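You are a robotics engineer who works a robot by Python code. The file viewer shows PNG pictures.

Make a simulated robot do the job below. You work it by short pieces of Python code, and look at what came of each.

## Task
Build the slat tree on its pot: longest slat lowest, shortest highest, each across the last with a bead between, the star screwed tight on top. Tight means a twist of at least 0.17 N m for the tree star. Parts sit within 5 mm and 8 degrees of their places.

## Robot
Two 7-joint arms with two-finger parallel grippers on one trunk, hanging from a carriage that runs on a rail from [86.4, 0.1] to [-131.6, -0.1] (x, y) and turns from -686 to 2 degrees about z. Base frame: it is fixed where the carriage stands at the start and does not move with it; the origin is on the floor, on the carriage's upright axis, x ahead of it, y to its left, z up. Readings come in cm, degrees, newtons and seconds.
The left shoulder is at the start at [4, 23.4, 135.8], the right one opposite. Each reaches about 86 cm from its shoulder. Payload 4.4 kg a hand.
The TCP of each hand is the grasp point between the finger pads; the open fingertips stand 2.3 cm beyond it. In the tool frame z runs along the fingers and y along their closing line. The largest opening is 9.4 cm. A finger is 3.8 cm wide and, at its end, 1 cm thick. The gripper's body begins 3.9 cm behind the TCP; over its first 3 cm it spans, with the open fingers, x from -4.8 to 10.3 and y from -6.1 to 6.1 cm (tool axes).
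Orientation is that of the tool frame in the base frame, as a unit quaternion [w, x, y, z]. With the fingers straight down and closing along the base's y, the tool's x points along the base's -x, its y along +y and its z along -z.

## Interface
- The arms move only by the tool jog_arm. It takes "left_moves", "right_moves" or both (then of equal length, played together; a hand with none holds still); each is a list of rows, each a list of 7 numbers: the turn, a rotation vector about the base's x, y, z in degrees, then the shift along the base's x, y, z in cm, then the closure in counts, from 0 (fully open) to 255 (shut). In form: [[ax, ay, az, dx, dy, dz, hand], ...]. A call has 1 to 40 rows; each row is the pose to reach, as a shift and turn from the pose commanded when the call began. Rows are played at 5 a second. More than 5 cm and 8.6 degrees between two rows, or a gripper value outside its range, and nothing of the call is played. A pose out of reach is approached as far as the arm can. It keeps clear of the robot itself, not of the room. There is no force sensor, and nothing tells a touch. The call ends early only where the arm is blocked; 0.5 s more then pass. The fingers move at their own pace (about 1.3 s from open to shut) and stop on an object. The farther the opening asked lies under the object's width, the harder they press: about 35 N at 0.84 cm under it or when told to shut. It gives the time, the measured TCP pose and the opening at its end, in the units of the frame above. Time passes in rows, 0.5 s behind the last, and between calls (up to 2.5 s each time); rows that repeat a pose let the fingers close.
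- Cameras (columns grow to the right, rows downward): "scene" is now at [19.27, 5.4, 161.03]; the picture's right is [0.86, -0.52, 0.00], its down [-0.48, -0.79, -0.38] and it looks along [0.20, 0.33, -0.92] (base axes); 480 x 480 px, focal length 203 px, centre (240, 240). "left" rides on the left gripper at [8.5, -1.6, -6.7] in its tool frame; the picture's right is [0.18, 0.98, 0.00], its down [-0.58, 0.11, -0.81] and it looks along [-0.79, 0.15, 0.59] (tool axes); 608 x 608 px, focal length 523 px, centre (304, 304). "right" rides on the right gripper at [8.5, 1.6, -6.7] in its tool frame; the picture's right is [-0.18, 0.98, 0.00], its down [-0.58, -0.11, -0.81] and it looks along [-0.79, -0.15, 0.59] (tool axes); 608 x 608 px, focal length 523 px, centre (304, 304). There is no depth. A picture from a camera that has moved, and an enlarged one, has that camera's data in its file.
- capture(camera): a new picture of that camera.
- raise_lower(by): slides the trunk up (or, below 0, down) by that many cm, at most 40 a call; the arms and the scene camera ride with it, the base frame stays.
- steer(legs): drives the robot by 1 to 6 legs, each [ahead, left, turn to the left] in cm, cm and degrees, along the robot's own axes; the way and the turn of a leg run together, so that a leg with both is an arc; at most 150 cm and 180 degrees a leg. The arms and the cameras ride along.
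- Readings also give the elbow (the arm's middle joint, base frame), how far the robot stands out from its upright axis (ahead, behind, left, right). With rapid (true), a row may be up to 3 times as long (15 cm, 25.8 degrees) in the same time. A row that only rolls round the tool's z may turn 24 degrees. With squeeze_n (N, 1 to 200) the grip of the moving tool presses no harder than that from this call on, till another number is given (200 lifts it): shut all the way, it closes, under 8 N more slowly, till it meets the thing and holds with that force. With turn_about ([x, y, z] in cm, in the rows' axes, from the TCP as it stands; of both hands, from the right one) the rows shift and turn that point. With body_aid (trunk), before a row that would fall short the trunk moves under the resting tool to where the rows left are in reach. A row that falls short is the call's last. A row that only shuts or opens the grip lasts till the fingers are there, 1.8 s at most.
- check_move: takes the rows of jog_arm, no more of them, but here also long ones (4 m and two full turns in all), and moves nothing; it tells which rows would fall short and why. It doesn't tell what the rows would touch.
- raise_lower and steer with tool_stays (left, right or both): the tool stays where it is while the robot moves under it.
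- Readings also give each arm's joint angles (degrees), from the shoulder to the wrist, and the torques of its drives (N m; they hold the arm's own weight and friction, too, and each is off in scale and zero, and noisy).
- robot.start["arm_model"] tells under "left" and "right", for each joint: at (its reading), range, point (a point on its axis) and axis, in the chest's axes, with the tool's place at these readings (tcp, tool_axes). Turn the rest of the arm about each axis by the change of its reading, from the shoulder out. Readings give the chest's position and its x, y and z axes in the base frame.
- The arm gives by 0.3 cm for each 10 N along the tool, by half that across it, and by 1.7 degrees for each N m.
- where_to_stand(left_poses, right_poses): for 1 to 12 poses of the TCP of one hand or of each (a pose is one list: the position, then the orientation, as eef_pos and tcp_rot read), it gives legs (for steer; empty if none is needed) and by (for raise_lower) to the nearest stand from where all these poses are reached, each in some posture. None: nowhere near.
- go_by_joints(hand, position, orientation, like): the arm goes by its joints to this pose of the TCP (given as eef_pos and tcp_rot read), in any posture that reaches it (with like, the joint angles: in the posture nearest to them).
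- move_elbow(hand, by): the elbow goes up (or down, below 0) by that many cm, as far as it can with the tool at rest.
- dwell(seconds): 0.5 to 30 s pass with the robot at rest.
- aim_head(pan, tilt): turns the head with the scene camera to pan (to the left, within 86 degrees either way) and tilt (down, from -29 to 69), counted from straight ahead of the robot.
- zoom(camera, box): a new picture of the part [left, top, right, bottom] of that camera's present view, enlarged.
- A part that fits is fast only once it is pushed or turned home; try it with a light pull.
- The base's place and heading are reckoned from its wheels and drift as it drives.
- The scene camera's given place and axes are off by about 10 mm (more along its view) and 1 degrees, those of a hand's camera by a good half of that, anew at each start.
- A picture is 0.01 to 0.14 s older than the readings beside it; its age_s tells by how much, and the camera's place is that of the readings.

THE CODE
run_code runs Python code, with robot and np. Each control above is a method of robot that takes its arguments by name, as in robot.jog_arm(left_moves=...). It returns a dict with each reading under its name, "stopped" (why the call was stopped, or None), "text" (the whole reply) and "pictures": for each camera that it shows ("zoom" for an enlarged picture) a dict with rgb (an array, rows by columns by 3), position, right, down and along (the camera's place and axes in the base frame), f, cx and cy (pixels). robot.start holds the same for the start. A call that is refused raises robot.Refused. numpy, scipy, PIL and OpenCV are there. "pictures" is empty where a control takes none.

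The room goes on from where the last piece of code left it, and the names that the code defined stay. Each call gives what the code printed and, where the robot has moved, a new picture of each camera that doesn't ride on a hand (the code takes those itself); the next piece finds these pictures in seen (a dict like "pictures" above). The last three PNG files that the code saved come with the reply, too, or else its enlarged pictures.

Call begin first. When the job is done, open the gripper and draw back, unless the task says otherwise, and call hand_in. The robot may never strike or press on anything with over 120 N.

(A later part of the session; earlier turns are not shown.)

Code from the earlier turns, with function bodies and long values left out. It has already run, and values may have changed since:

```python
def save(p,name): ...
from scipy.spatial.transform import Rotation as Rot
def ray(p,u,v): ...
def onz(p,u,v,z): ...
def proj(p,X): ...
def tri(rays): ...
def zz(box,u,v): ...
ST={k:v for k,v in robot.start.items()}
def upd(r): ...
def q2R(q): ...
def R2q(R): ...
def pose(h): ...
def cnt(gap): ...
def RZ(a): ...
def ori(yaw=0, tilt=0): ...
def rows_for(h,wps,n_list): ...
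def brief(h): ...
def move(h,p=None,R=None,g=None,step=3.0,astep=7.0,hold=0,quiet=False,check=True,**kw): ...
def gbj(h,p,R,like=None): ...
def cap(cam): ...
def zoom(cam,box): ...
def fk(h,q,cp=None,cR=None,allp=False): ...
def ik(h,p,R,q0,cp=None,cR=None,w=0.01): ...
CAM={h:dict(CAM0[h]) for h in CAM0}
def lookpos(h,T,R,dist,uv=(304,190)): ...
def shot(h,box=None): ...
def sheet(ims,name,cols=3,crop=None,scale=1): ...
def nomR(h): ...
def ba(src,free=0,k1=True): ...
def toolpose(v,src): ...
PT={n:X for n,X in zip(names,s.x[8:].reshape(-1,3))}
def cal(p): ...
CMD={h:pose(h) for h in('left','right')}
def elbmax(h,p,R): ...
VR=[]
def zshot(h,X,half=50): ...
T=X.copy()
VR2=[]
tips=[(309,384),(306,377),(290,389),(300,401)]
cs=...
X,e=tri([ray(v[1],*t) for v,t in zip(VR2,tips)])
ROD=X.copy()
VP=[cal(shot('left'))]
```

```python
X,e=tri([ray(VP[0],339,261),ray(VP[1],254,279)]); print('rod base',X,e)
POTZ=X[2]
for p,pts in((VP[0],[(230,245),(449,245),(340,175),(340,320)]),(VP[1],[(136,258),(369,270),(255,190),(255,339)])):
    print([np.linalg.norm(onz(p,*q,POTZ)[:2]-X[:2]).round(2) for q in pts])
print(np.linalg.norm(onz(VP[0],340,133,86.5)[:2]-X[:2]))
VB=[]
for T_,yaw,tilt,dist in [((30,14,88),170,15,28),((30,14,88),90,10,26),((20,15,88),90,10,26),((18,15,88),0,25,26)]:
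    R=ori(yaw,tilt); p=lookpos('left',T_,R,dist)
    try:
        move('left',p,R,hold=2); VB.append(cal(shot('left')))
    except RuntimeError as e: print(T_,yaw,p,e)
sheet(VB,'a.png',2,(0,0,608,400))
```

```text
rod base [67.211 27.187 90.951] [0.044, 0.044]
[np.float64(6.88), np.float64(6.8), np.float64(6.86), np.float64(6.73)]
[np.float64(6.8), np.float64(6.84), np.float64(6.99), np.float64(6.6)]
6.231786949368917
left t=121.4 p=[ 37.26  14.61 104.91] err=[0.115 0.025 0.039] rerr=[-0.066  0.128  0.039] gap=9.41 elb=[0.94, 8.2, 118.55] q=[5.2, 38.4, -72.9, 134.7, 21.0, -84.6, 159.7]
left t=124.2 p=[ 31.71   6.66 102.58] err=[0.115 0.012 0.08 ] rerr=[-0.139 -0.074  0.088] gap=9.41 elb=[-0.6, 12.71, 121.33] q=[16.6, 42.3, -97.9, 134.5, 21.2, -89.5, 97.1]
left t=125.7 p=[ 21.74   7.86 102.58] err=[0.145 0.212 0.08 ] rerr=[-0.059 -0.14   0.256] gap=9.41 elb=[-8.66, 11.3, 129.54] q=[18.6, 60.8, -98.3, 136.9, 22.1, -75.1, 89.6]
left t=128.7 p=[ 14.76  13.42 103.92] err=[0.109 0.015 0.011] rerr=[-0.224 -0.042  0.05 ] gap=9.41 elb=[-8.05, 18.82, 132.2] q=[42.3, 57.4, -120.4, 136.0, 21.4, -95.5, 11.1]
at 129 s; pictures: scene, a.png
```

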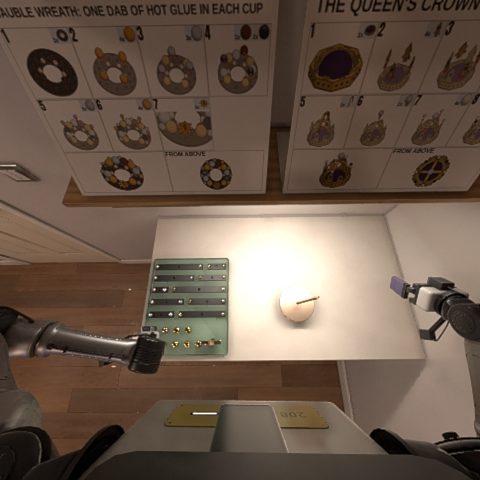

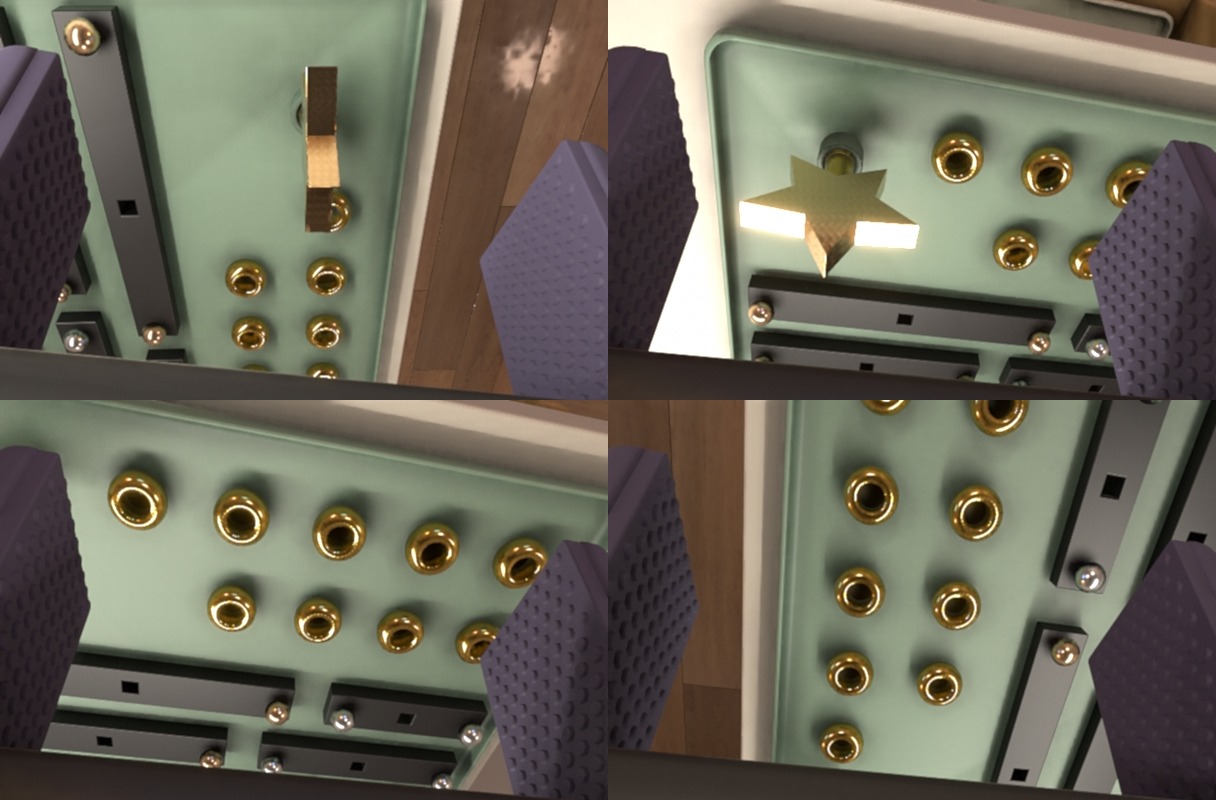

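```python
BO={'A5':[(1,(350,157)),(2,(138,100))],'A4':[(0,(327,276)),(1,(439,171)),(2,(241,117))],'A3':[(0,(324,332)),(2,(340,132)),(3,(241,274))],'A2':[(2,(433,148)),(3,(252,191))],'A1':[(2,(521,163)),(3,(263,95))],'B4':[(0,(246,278)),(1,(408,249)),(2,(231,208)),(3,(332,284))],'B3':[(0,(250,333)),(2,(318,220)),(3,(348,206))],'B2':[(2,(400,232)),(3,(368,113))]}
for n,l in BO.items(): print(n,tri([ray(VB[i],*uv) for i,uv in l]))
print('star top',tri([ray(VB[0],324,186),ray(VB[1],217,275)]))
z1=cal(shot('left',[212,44,314,146])); z2=cal(shot('left',[454,36,556,138])); z3=cal(shot('left',[410,150,532,272]))
sheet([z1,z2,z3],'a.png',2)
```

```text
A5 (array([28.002, 12.469, 87.114]), [0.024, 0.024])
A4 (array([23.437, 12.54 , 86.991]), [0.057, 0.05, 0.038])
A3 (array([20.744, 12.178, 89.899]), [0.847, 1.714, 1.239])
A2 (array([16.595, 11.461, 91.891]), [1.22, 1.22])
A1 (array([12.945, 11.462, 91.867]), [1.199, 1.199])
B4 (array([23.477, 17.53 , 87.006]), [0.044, 0.074, 0.036, 0.01])
B3 (array([18.897, 17.574, 86.992]), [0.043, 0.046, 0.053])
B2 (array([14.277, 17.557, 87.112]), [0.021, 0.021])
star top (array([33.669, 13.581, 95.432]), [0.149, 0.149])
at 129 s; pictures: a.png
```

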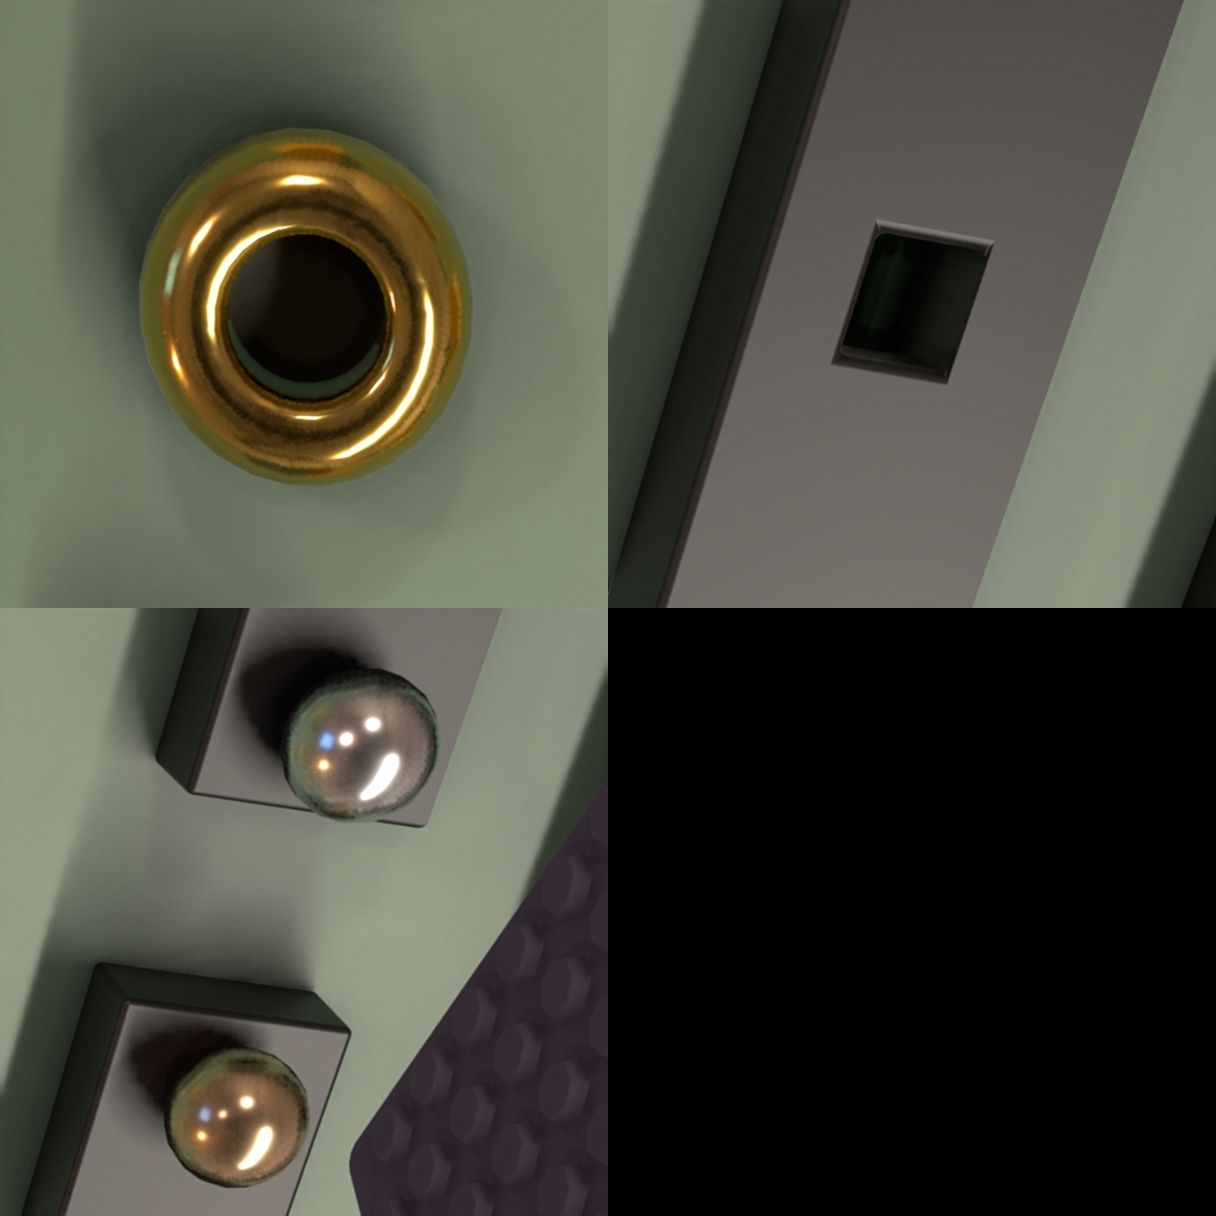

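```python
BO.update({'A5':[(1,(350,157)),(2,(138,100)),(3,(233,343))],'A4':[(0,(327,276)),(1,(439,171)),(2,(241,117)),(3,(241,274))],'A3':[(0,(324,332)),(2,(340,132)),(3,(252,191))],'A2':[(2,(433,148)),(3,(263,95))]}); BO.pop('A1')
BEAD={}
for n,l in BO.items(): BEAD[n],e=tri([ray(VB[i],*uv) for i,uv in l]); print(n,BEAD[n],e)
BEAD['A1']=onz(VB[2],521,163,87.05); BEAD['B1']=onz(VB[3],391,9,87.05); print(BEAD['A1'],BEAD['B1'])
d=lambda a,b:np.linalg.norm(a-b).round(3)
print('bead dia',d(onz(z1,140,305,87.05),onz(z1,472,305,87.05)),'hole',d(onz(z1,224,318,87.6),onz(z1,390,318,87.6)))
C=[onz(z2,u-608,v,87.6) for u,v in[(876,218),(995,242),(947,384),(831,363)]]; print('hole outer',[d(C[i],C[(i+1)%4]) for i in range(4)],np.mean(C,0))
a=onz(z3,126,1001-608,87.6); b=onz(z3,351,1033-608,87.6); print('width',d(a,b),a,b)
for z in(86.3,86.4,86.5,86.6): print(z,onz(z3,97,963-608,z),onz(z3,315,992-608,z))
print('ball',d(onz(z3,166,1118-608,88.4),onz(z3,309,1118-608,88.4)))
for n in['R1h','L1b','R1a','L2h']: print(n,PT[n],proj(VB[3],PT[n]))
```

```text
A5 [27.995 12.45  87.125] [0.015, 0.037, 0.028]
A4 [23.465 12.5   87.057] [0.072, 0.049, 0.052, 0.06]
A3 [18.801 12.563 86.982] [0.046, 0.019, 0.038]
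A2 [14.211 12.535 87.133] [0.005, 0.005]
B4 [23.477 17.53  87.006] [0.044, 0.074, 0.036, 0.01]
B3 [18.897 17.574 86.992] [0.043, 0.046, 0.053]
B2 [14.277 17.557 87.112] [0.021, 0.021]
[ 9.573 12.63  87.05 ] [ 9.901 17.617 87.05 ]
bead dia 2.569 hole 1.26
hole outer [np.float64(0.987), np.float64(1.041), np.float64(0.975), np.float64(1.052)] [12.126 23.517 87.6  ]
width 2.527 [19.326 22.222 87.6  ] [19.352 24.748 87.6  ]
86.3 [19.374 22.29  86.3  ] [19.372 24.828 86.3  ]
86.4 [19.342 22.252 86.4  ] [19.341 24.781 86.4  ]
86.5 [19.31  22.214 86.5  ] [19.309 24.733 86.5  ]
86.6 [19.278 22.177 86.6  ] [19.277 24.686 86.6  ]
ball 1.533
R1h [28.654 23.505 87.499] [412.692 372.912]
L1b [16.121 23.56  88.402] [484.527 176.536]
R1a [20.019 23.521 88.24 ] [458.743 248.77 ]
L2h [13.814 28.561 87.533] [588.666 139.685]
at 129 s; pictures: none, as the robot has not moved
```

```python
move('left',[24,20,104],ori(0,0))
def frame(z,x):
    z=np.array(z,float); z/=np.linalg.norm(z); x=np.array(x,float); x=x-z*(x@z); x/=np.linalg.norm(x)
    return Rot.from_matrix(np.array([x,np.cross(z,x),z]).T)
dirv=lambda a,e=0:np.array([np.cos(np.radians(a))*np.cos(np.radians(e)),np.sin(np.radians(a))*np.cos(np.radians(e)),np.sin(np.radians(e))])
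for nm,R in [('t52',ori(170,-52)),('t52b',ori(140,-52)),('t65',ori(140,-65)),('side',frame(dirv(140),dirv(50))),('side2',frame(dirv(100),dirv(10)))]:
    p=lookpos('right',ROD,R,25,(304,170)); cam=p+R.apply(CAM['right']['t'])
    q,e=ik('right',p,R,[-20,40,10,120,30,-40,0]); pts=fk('right',q,allp=True)[2]
    print(nm,'tcp',p,'cam',cam,q.round(0),round(e,2),'elb',pts[3].round(0),'wr',pts[5].round(0))
```

```text
left t=130.0 p=[ 24.04  19.97 103.91] err=[ 0.04 -0.03 -0.09] rerr=[ 0.115  0.115 -0.115] gap=9.41 elb=[-6.17, 21.77, 132.14] q=[46.6, 54.1, -112.0, 133.8, 28.9, -73.2, 6.0]
t52 tcp [ 81.152  23.545 117.77 ] cam [ 91.133  20.175 115.269] [   8.   98.  -61.  126.  153.  -28. -119.] 0.18 elb [106.   4. 153.] wr [ 94.  21. 128.]
t52b tcp [ 77.393  17.064 117.77 ] cam [ 84.352   9.155 115.269] [-63.  31.  30. 142.  85. -50. -61.] 0.05 elb [ 89. -23. 133.] wr [ 87.   9. 128.]
t65 tcp [ 77.472  16.998 114.473] cam [ 83.795   9.622 109.694] [-53.  15.  32. 131.  97. -64. -82.] 0.05 elb [ 80. -23. 126.] wr [ 89.   8. 121.]
side tcp [ 81.513  24.716 114.377] cam [ 92.009  26.852 112.792] [-50.  52.   7. 112. -11.  46. -45.] 0.03 elb [ 98. -12. 133.] wr [ 94.  14. 114.]
side2 tcp [ 76.486  16.111 114.377] cam [ 85.899  11.001 112.792] [-64.  11.  12. 127. -13.  29. -62.] 0.03 elb [ 76. -28. 131.] wr [ 79.   0. 114.]
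at 130 s; pictures: scene
```

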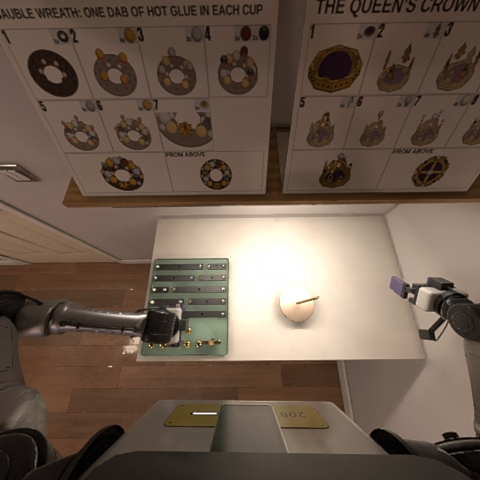

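```python
RS=frame(dirv(140),dirv(50))
move('right',[90,27,114],RS,hold=1)
VS=[zshot('right',ROD-[0,0,1],60)]; sheet(VS[0],'a.png',2)
print(proj(VS[0][0],ROD))
```

```text
right t=135.0 p=[ 90.14  26.79 113.95] err=[ 0.14 -0.21 -0.05] rerr=[-0.22  -0.103  0.195] gap=9.4 elb=[104.17, -4.88, 138.59] q=[-49.6, 69.9, -1.0, 98.4, 12.9, 57.7, -59.5]
[318.423 206.52 ]
at 135 s; pictures: scene, a.png
```

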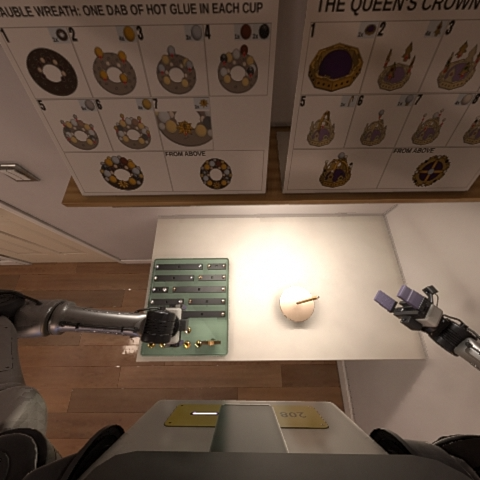

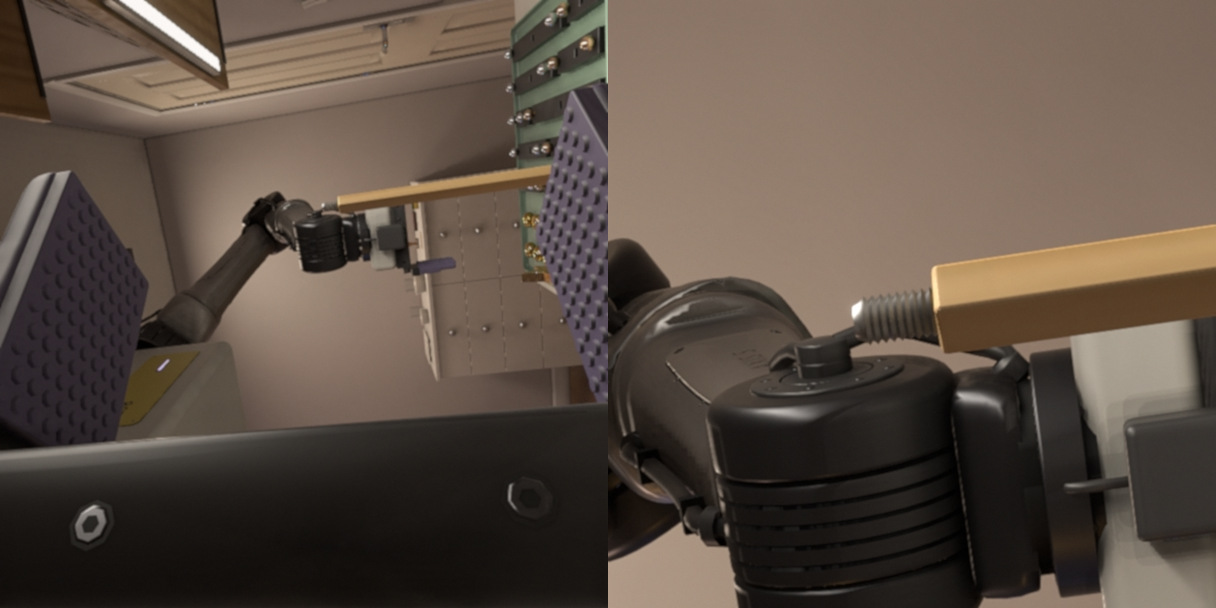

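```python
RS=Rot.from_rotvec(np.radians(8)*np.array([0,1,0]))*frame(dirv(140),dirv(50))
p=lookpos('right',ROD,RS,25,(285,170)); cam=p+RS.apply(CAM['right']['t']); print(p,cam,ROD-cam)
move('right',p,RS,hold=2)
VS=[zshot('right',ROD-[0,0,0.5],51)]; sheet(VS[0],'a.png',2)
print(proj(VS[0][1],ROD))
```

```text
[ 80.957  24.593 111.557] [ 91.13   26.729 108.526] [-23.951   0.591   7.142]
right t=136.3 p=[ 81.04  24.51 111.73] err=[ 0.083 -0.083  0.173] rerr=[ 0.171 -0.131 -0.116] gap=9.4 elb=[100.82, -7.81, 133.11] q=[-42.3, 59.4, -11.0, 104.8, 8.5, 52.9, -60.7]
[244.781 315.007]
at 136 s; pictures: scene, a.png
```

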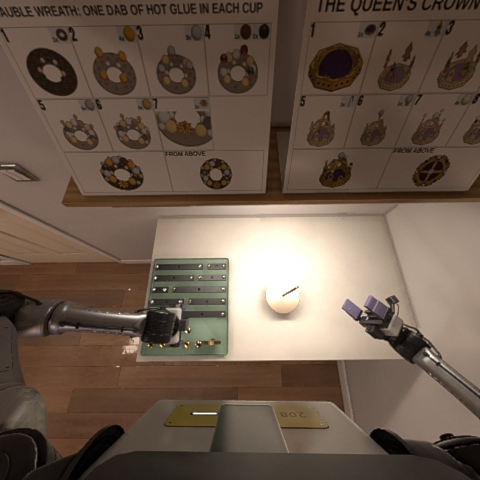

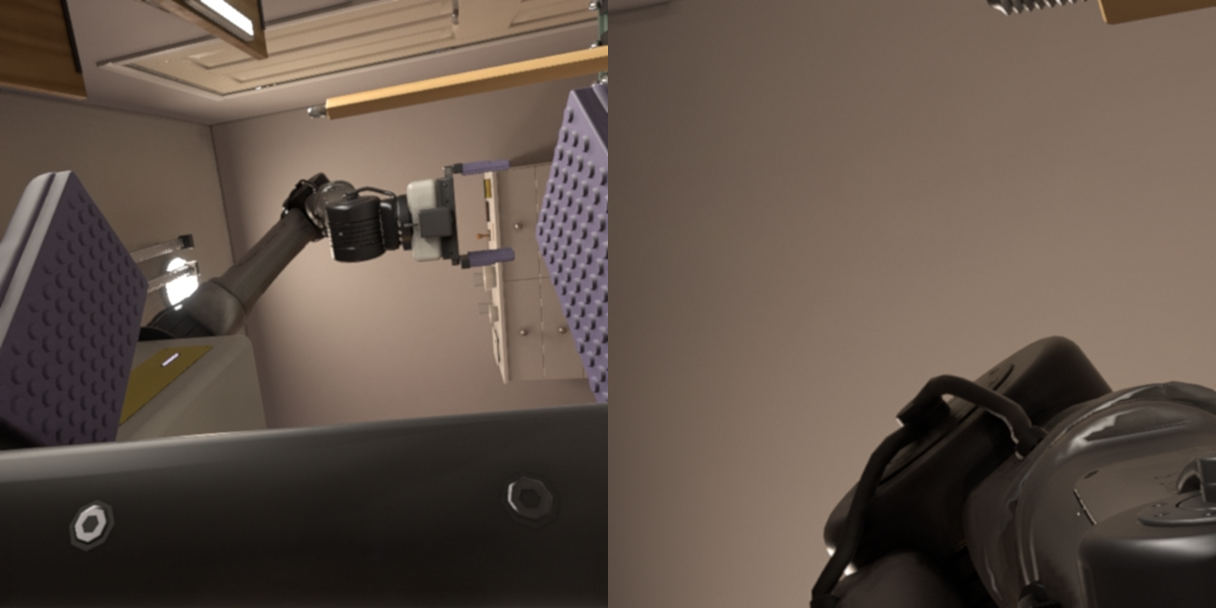

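```python
a=zoom('scene',[240,250,360,370]); upd(robot.dwell(seconds=3)); b=zoom('scene',[240,250,360,370])
sheet([a,b],'a.png',2); c1=cal(shot('right')); save(c1,'b.png'); print(ST['text'])
for p in (a,): print(onz(p,*( (283-240)*4,(296-250)*4),90.95), onz(p,(297-240)*4,(303-250)*4,90.95))
```

```text
t: 139.4
left_eef_pos: [24.05, 19.96, 103.92]
left_tcp_rot: [-0.001, 0.001, 1.0, 0.001]
left_finger_gap: 9.41
left_joint angles: [46.7, 54.2, -112.0, 134.1, 29.0, -73.5, 6.1]
left_joint torques: [5.91, 4.67, 5.31, 6.69, 0.06, 0.03, -0.07]
left_elbow: [-6.34, 21.64, 132.31]
right_eef_pos: [81.05, 24.5, 111.71]
right_tcp_rot: [0.66, -0.619, -0.255, 0.341]
right_finger_gap: 9.4
right_joint angles: [-42.3, 59.5, -11.0, 104.8, 8.5, 52.9, -60.6]
right_joint torques: [-0.24, 14.01, 3.84, 2.68, 0.14, 1.21, -0.13]
right_elbow: [100.82, -7.81, 133.11]
trunk travel left (down, up): [-71.5, 5.5]
robot x, y, heading: [45.34, 0.18, 89.3]
stands out: [29.1, 14.5, 59.6, 63.3]
chest position: [45.37, 0.07, 149.75]
chest axes: [[0.0156, 0.9999, 0.0], [-0.9999, 0.0156, 0.0], [0.0, 0.0, 1.0]]
head pan, tilt: [-0.1, 68.8]
[63.047 30.48  90.95 ] [68.318 27.715 90.95 ]
at 139 s; pictures: scene, a.png, b.png
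```

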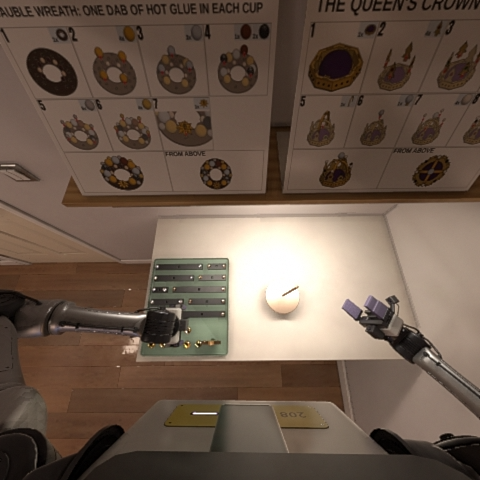

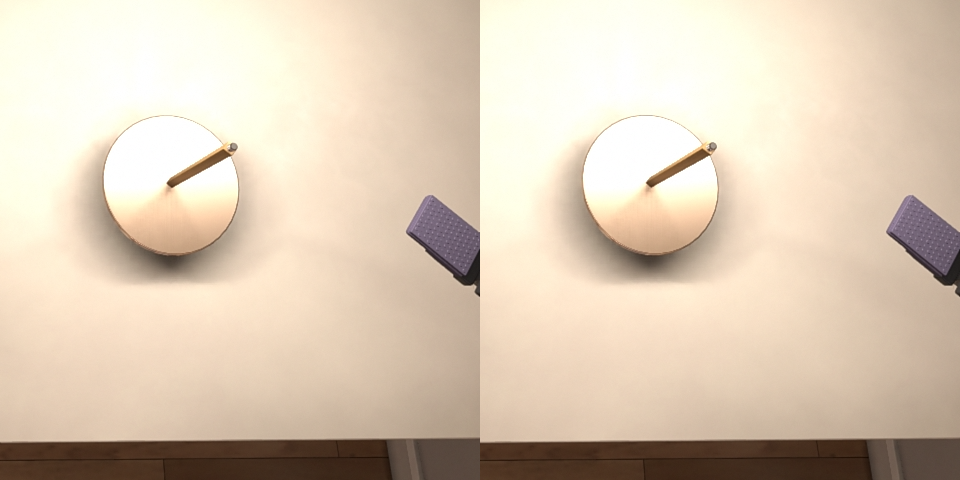

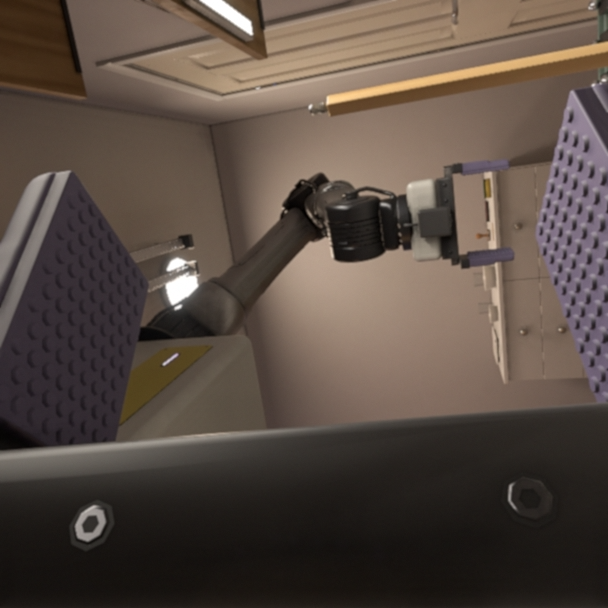

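```python
move('left',[44,22,106],ori(0,0),hold=1); a=cal(shot('left'))
move('left',[47,36,100],ori(-28,-10),hold=2); b=cal(shot('left'))
sheet([a,b],'a.png',2,(0,0,608,400)); VP2=[a,b]
```

```text
left t=141.5 p=[ 43.93  22.02 106.1 ] err=[-0.07  0.02  0.1 ] rerr=[ 0.115  0.115 -0.115] gap=9.41 elb=[11.96, 30.18, 123.94] q=[45.9, 20.2, -103.1, 122.3, 40.1, -90.9, 17.5]
left t=143.4 p=[47.19 36.04 99.83] err=[ 0.19  0.04 -0.17] rerr=[0.007 0.069 0.232] gap=9.41 elb=[14.35, 33.82, 127.76] q=[53.8, 17.2, -102.5, 94.1, 57.4, -63.7, -31.9]
at 143 s; pictures: scene, a.png
```

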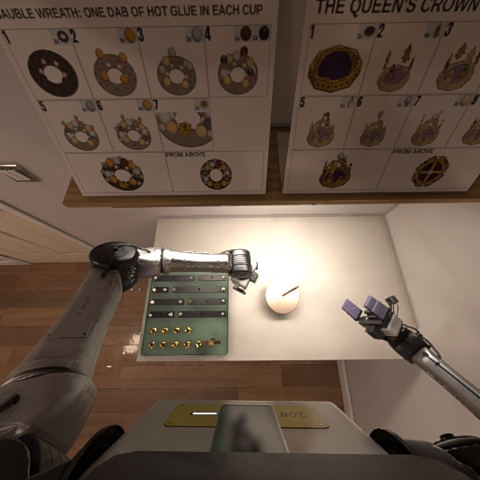

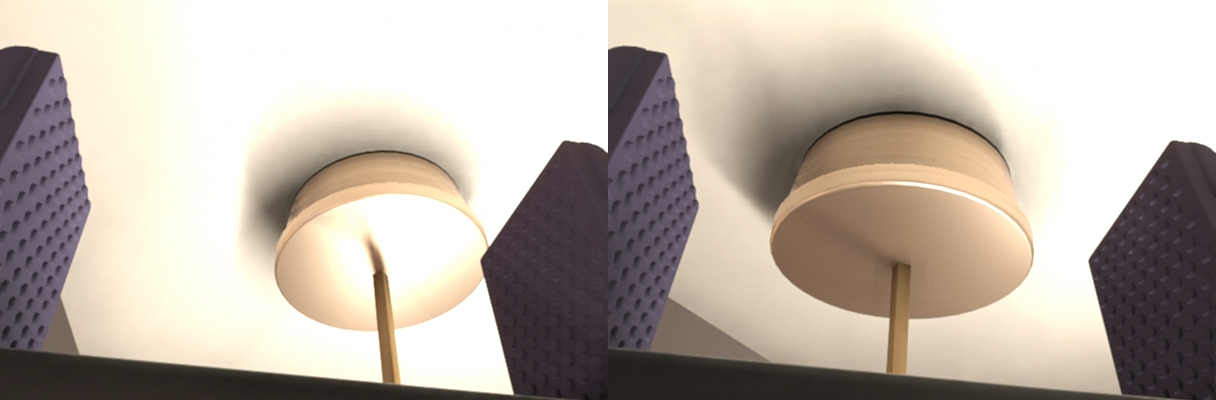

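```python
X,e=tri([ray(VP2[0],381,276),ray(VP2[1],294,267)]); print(X,e)
u=(ROD-X)[:2]; D=np.linalg.norm(u); u=np.r_[u/D,0]; yaw=np.degrees(np.arctan2(u[1],u[0])); print(D,yaw)
R=ori(yaw,-10); P0=np.array([X[0],X[1],90.6])
move('left',P0-u*11+[0,0,4],R,g=cnt(3.0))
move('left',P0-u*9.6,R,step=1.5,hold=1); a=shot('left')
move('left',P0-u*(8.6-3.1),R,step=0.3,hold=1); b=shot('left')
move('left',P0-u*10,R,step=1.5)
move('left',P0-u*12+[0,0,10],R); c=cal(shot('left'))
sheet([a,b,c],'a.png',2,(0,0,608,400))
```

```text
[61.972 30.314 90.922] [0.042, 0.042]
6.006804589537732 -29.904440305908736
left t=144.6 p=[52.53 35.8  94.49] err=[ 0.094  0.002 -0.11 ] rerr=[0.071 0.129 0.241] gap=2.95 elb=[20.69, 32.36, 124.58] q=[49.0, 6.8, -103.4, 78.2, 57.0, -59.8, -37.2]
left t=145.7 p=[53.82 35.32 90.54] err=[ 0.17  0.22 -0.06] rerr=[0.181 0.099 0.251] gap=2.95 elb=[23.8, 30.69, 123.06] q=[46.0, 2.6, -105.1, 68.8, 57.4, -55.2, -40.2]
left t=148.9 p=[56.96 33.26 90.56] err=[-0.244  0.204 -0.04 ] rerr=[-0.11   0.296  0.109] gap=3.01 elb=[26.32, 29.79, 122.79] q=[44.5, -1.7, -105.2, 66.6, 55.9, -56.6, -37.9]
left t=150.0 p=[53.36 35.53 90.68] err=[0.057 0.23  0.08 ] rerr=[-0.069  0.048  0.234] gap=2.97 elb=[23.47, 30.62, 122.89] q=[45.8, 3.3, -104.2, 69.3, 57.5, -55.7, -41.2]
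left t=151.3 p=[ 51.72  36.56 100.76] err=[0.15  0.263 0.16 ] rerr=[0.051 0.016 0.134] gap=2.97 elb=[18.71, 34.51, 127.54] q=[54.5, 10.6, -101.8, 89.1, 59.7, -65.3, -33.5]
at 151 s; pictures: scene, a.png
```

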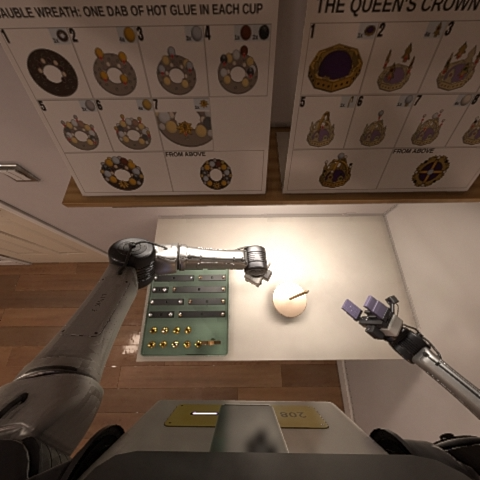

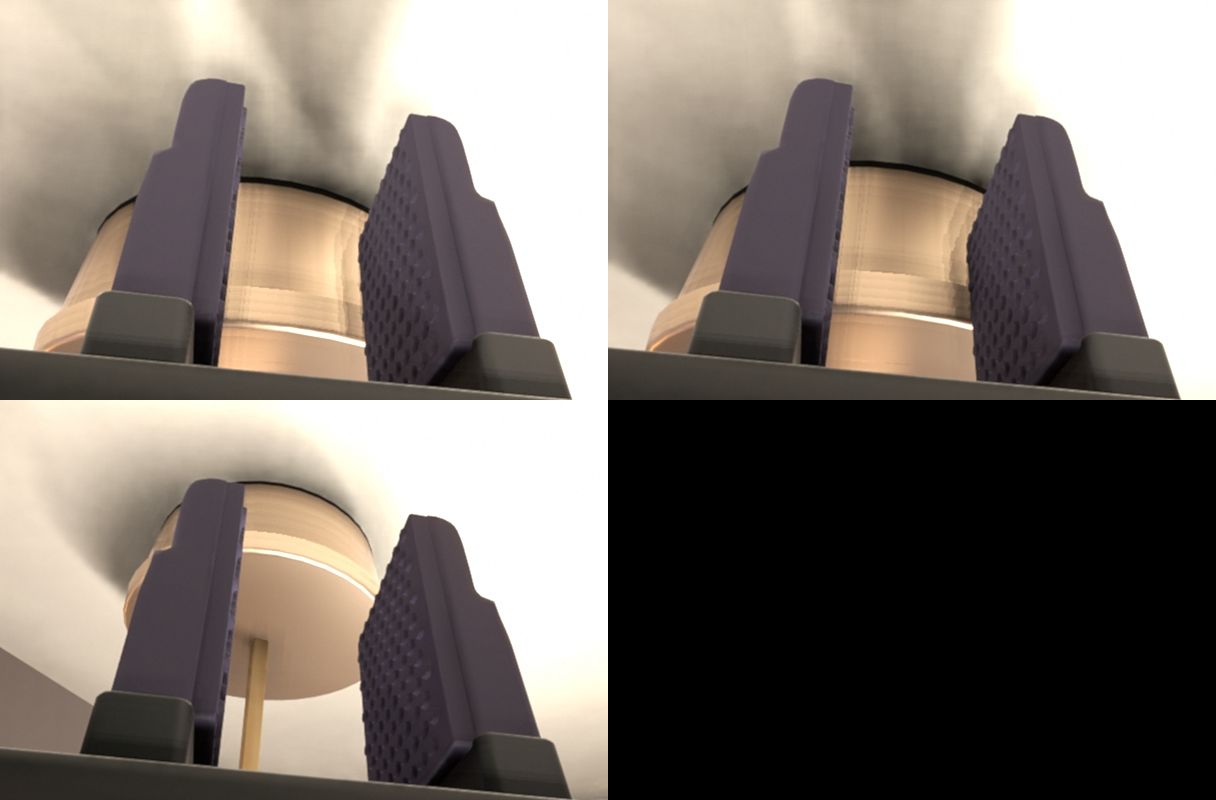

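```python
def tray_(u,v,p=None,h='left'):
    c=CAM[h]; f=c['f'] if p is None else p['f']; cx,cy=(304,304) if p is None else (p['cx'],p['cy'])
    d=c['R'].apply([(u-cx)/f,(v-cy)/f,1]); return c['t'],d/np.linalg.norm(d)
# finger corners seen at two openings
for nm,a,b in(('R near',(411,114),(566,141)),('R far',(360,238),(481,261)),('L near',(245,85),(58,54))):
    o,d1=tray_(*a); _,d2=tray_(*b); s=1 if nm[0]=='R' else -1
    print(nm,tri([(o-[0,s*1.485,0],d1),(o-[0,s*4.705,0],d2)]))
Xb=onz(c,259,241,90.95); print(Xb)
T=np.array([Xb[0],Xb[1]+0.1,115.67])
move('left',[56,26,122],ori(0,0),g=0)
def rodviews(T,yaws=(-40,5,50),dist=18):
    V=[]
    for yaw in yaws:
        R=ori(yaw,0); p=lookpos('left',T,R,dist,(304,200))
        move('left',p,R,hold=2); V.append(zshot('left',T-[0,0,0.7],51))
    return V
VR2=rodviews(T); sheet([v[1] for v in VR2]+[shot('right')],'a.png',2)
```

```text
R near (array([1.79 , 0.192, 2.267]), [0.016, 0.016])
R far (array([-1.866,  0.157,  2.344]), [0.096, 0.096])
L near (array([1.847, 0.013, 2.277]), [0.004, 0.004])
[64.4   28.948 90.95 ]
left t=153.5 p=[ 56.2   26.1  121.93] err=[ 0.2   0.1  -0.07] rerr=[0.115 0.115 0.   ] gap=9.38 elb=[26.02, 38.54, 134.37] q=[66.0, -0.7, -92.6, 117.1, 67.5, -98.9, 27.6]
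left t=155.1 p=[ 60.32  31.5  122.43] err=[ 0.06  -0.044 -0.029] rerr=[-0.108  0.039 -0.133] gap=9.38 elb=[28.58, 39.46, 138.47] q=[72.6, -4.5, -93.5, 104.0, 72.8, -92.2, -20.4]
left t=157.0 p=[ 59.82  27.92 122.49] err=[0.112 0.035 0.031] rerr=[ 0.119 -0.109 -0.071] gap=9.38 elb=[29.22, 38.26, 135.02] q=[66.7, -5.1, -91.3, 109.3, 68.1, -98.2, 28.9]
left t=158.9 p=[ 61.97  24.87 122.55] err=[ 0.065 -0.038  0.091] rerr=[ 0.055  0.152 -0.098] gap=9.38 elb=[32.0, 37.02, 134.8] q=[66.1, -9.9, -92.5, 108.3, 68.0, -99.0, 77.9]
at 159 s; pictures: scene, a.png
```

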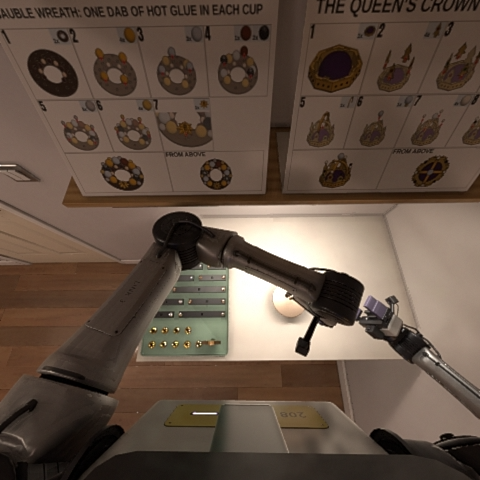

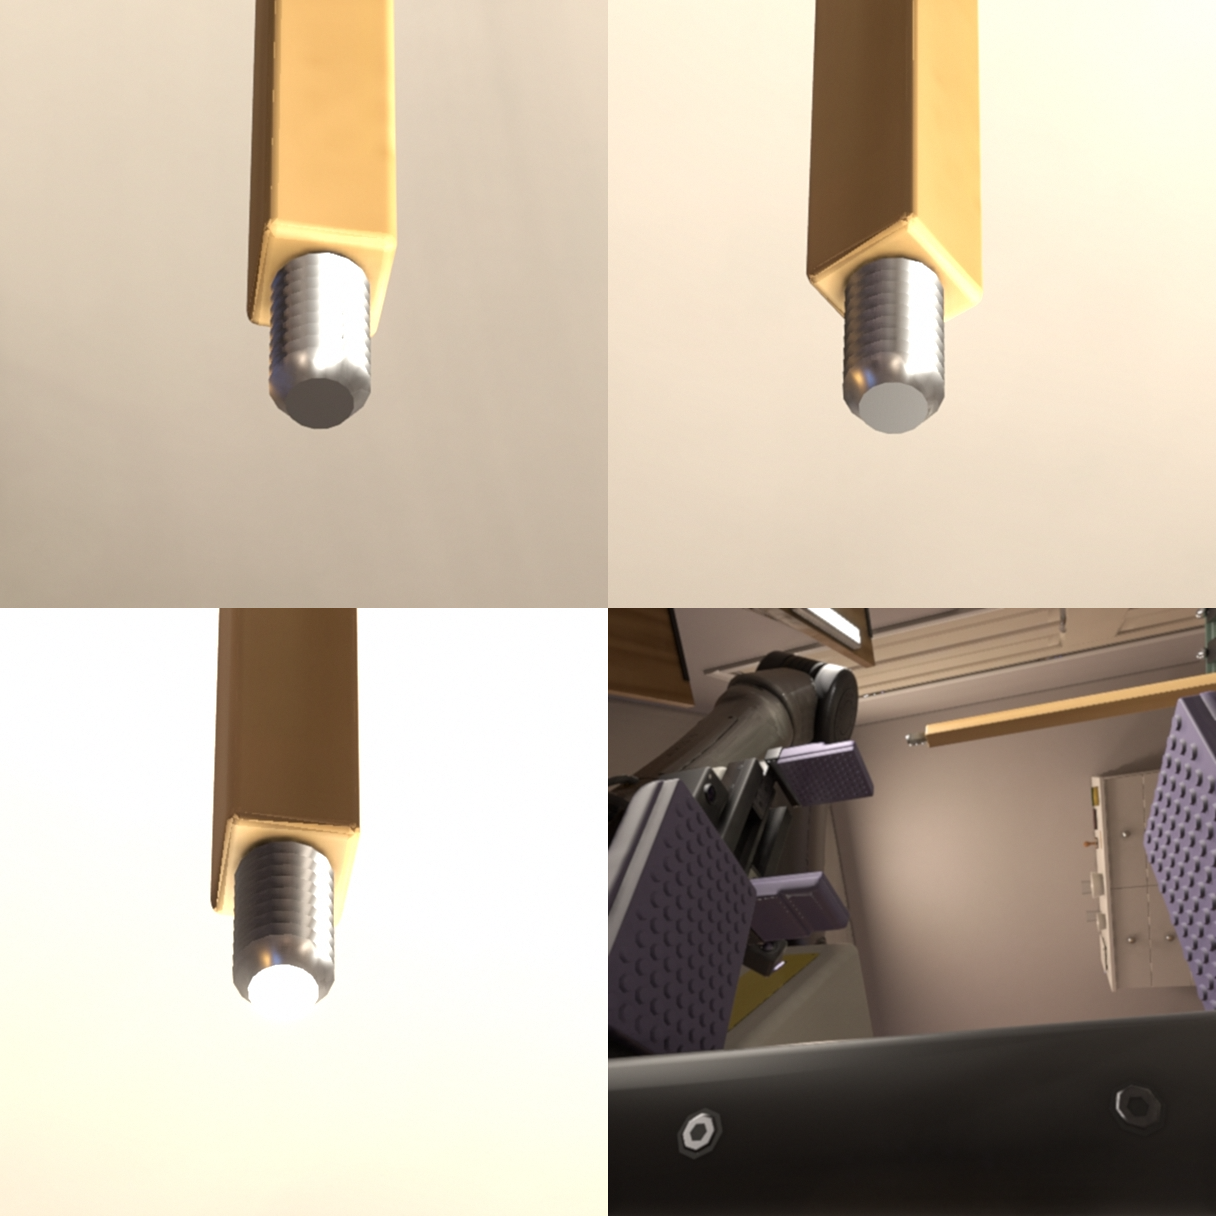

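```python
def fitrod(V,tips,cs):
    X,e=tri([ray(v[1],*t) for v,t in zip(V,tips)]); print(X,e); ys=[]
    for v,t,c3 in zip(V,tips,cs):
        p=v[1]; C=[onz(p,*c,X[2]-1.05) for c in c3]; d1=C[1]-C[0]; d2=C[2]-C[1]; dd=C[2]-C[0]
        y=[np.degrees(np.arctan2(d[1],d[0]))%90 for d in(d1,d2)]+[(np.degrees(np.arctan2(dd[1],dd[0]))+45)%90]; ys+=y
        print(onz(p,*t,X[2]),np.round(y,1))
    return X,np.mean(ys)
ROD,RYAW=fitrod(VR2,[(320,403),(285,407),(283,384)],[[(247,316),(271,220),(398,240)],[(198,277),(300,214),(375,295)],[(211,300),(232,208),(360,219)]]); print(RYAW)
move('left',[54,24,121],ori(0,0))
p=lookpos('right',ROD,RS,25,(285,170)); move('right',p,RS,hold=2)
VS=zshot('right',ROD-[0,0,0.3],51); print(proj(VS[1],ROD))
move('left',[34,28,108],ori(0,0))
move('left',[24.5,33.4,94],ori(0,0),g=cnt(4.4),hold=3); G=zshot('left',PT['R3h'],51)
sheet(list(VS)+list(G),'a.png',2); print(proj(G[1],PT['R3h']))
```

```text
[ 64.56   29.015 115.632] [0.03, 0.038, 0.048]
[ 64.582  29.037 115.632] [48.1 49.1 48. ]
[ 64.599  28.996 115.632] [52.7 51.7 52.8]
[ 64.507  28.998 115.632] [48.6 53.9 49.5]
50.47498081761306
left t=160.9 p=[ 53.93  23.88 121.02] err=[-0.07 -0.12  0.02] rerr=[-0.115  0.     0.   ] gap=9.38 elb=[25.26, 39.92, 137.54] q=[71.7, 0.5, -100.1, 122.2, 69.2, -91.3, 34.1]
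right t=161.7 p=[ 78.49  26.3  111.52] err=[ 0.152  0.012 -0.   ] rerr=[ 0.064 -0.275 -0.034] gap=9.4 elb=[99.49, -6.89, 131.49] q=[-37.0, 57.1, -14.5, 106.1, 6.5, 48.2, -59.6]
[270.352 311.724]
left t=164.0 p=[ 34.13  27.99 107.99] err=[ 0.13 -0.01 -0.01] rerr=[-0.115 -0.115 -0.115] gap=9.38 elb=[4.16, 34.2, 135.52] q=[66.5, 33.6, -117.2, 127.3, 48.4, -73.1, 16.0]
left t=165.9 p=[24.59 33.44 94.04] err=[0.09 0.04 0.04] rerr=[-0.229 -0.115 -0.115] gap=4.4 elb=[0.98, 30.35, 132.7] q=[59.4, 38.9, -122.5, 101.7, 46.1, -50.4, -2.3]
[305.107 301.649]
at 166 s; pictures: scene, a.png
```

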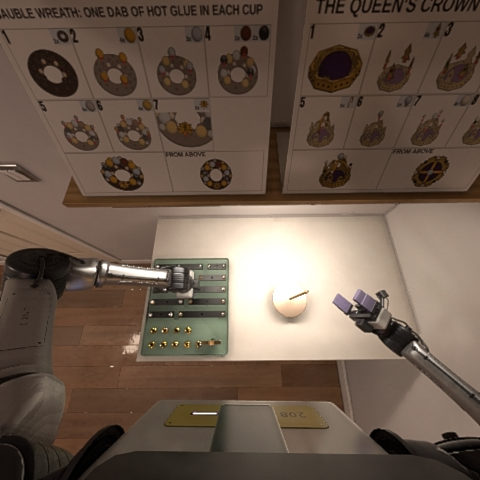

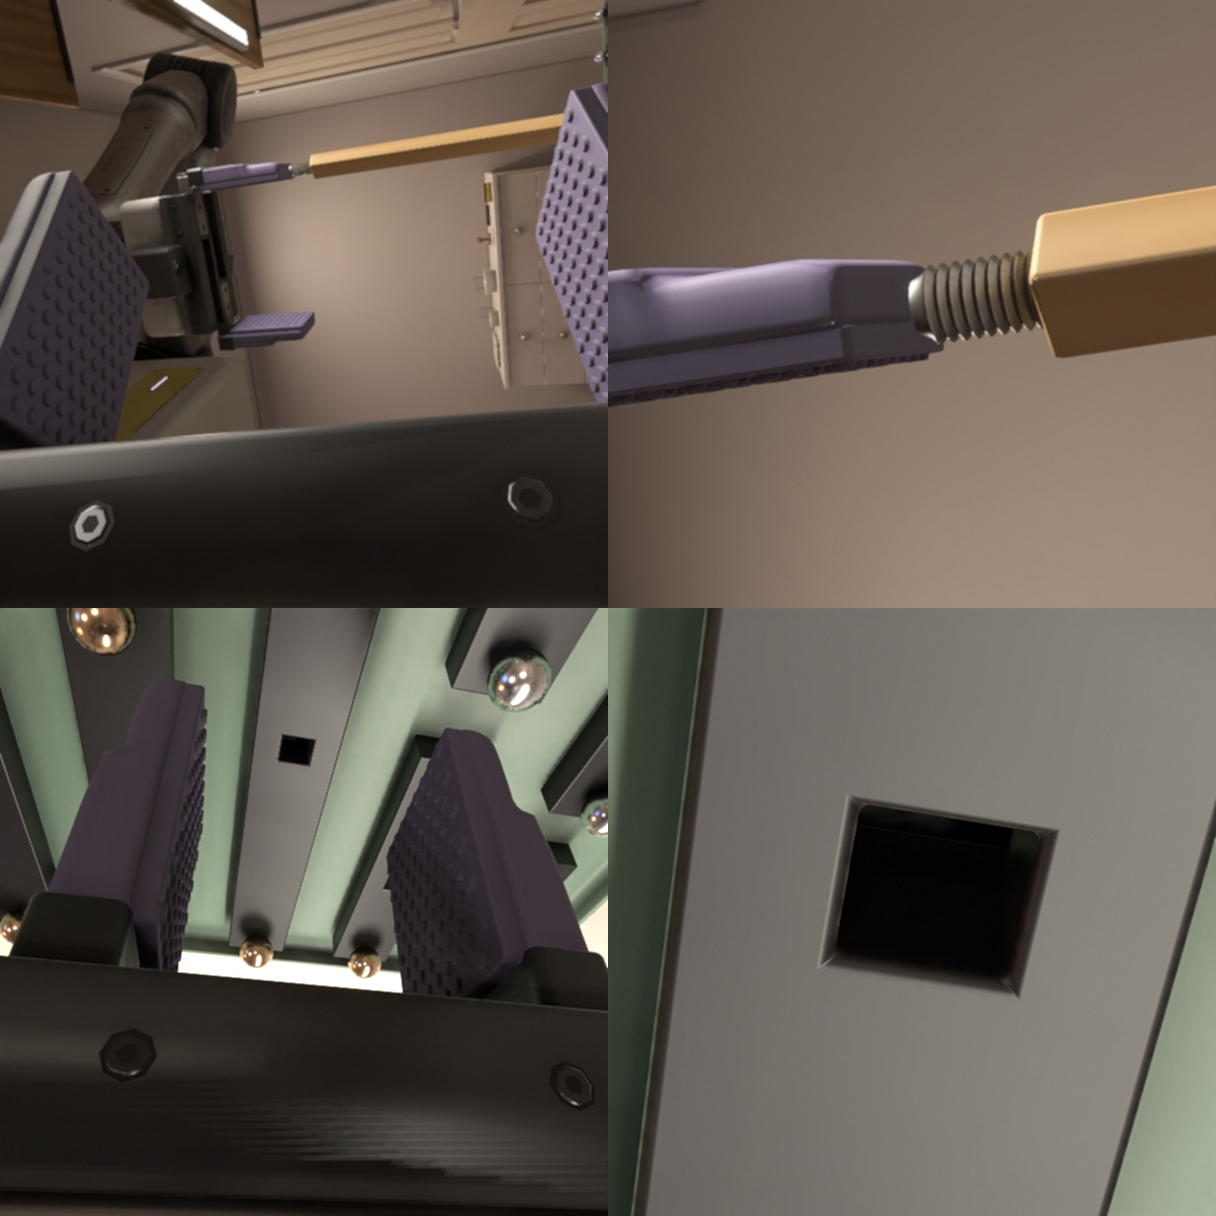

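```python
SLZ=87.6
C=[onz(G[1],u-608,v-608,SLZ) for u,v in[(849,795),(1060,829),(1019,997),(816,967)]]; H=np.mean(C,0); print(H,[d_ for d_ in [np.linalg.norm(C[i]-C[(i+1)%4]).round(3) for i in range(4)]])
e1=[onz(G[0],u,v-608,SLZ) for u,v in[(272,612),(230,945)]]; e2=[onz(G[0],u,v-608,SLZ) for u,v in[(378,612),(283,949)]]; print(e1,e2)
YC=0.1
def est(h='left'):
    return cal(shot(h))['TP']
def servo(p,R,tol=0.04,n=3,h='left',step=1.5):
    # bring the measured pose to (p,R) by shifting the command
    for i in range(n):
        P,Rm=est(h); e=np.array(p)-P; er=(R*Rm.inv())
        if np.linalg.norm(e)<tol and er.magnitude()<0.006: break
        move(h,CMD[h][0]+e,er*CMD[h][1] if er.magnitude()>0.004 else None,step=step,quiet=True,hold=1)
    P,Rm=est(h); print('servo',i,P-p,np.degrees((Rm*R.inv()).as_rotvec()))
Rg=ori(-0.3,0); Pg=H-Rg.apply([0.5,YC,0]); Pg[2]=88.95
servo(Pg+[0,0,2.5],Rg,0.1,2)
servo(Pg,Rg,0.08,2,step=0.8)
G1=zshot('left',H,60)
move('left',g=255,squeeze_n=20,hold=5)
G2=zshot('left',H,60)
sheet(list(G1)+list(G2),'a.png',2)
```

```text
[26.841 33.621 87.6  ] [np.float64(1.03), np.float64(1.016), np.float64(1.042), np.float64(1.023)]
[array([23.114, 32.44 , 87.6  ]), array([37.876, 32.354, 87.6  ])] [array([22.675, 34.883, 87.6  ]), array([37.768, 34.799, 87.6  ])]
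servo 1 [-0.107 -0.027 -0.072] [-0.232 -0.03  -0.092]
servo 1 [ 0.041 -0.132 -0.011] [ 0.325 -0.048 -0.188]
left t=172.1 p=[27.38 33.43 88.85] err=[0.109 0.017 0.036] rerr=[ 0.151 -0.167 -0.125] gap=2.57 elb=[5.25, 30.48, 128.55] q=[54.0, 31.5, -122.4, 91.2, 44.8, -46.9, -1.5]
at 172 s; pictures: scene, a.png
```

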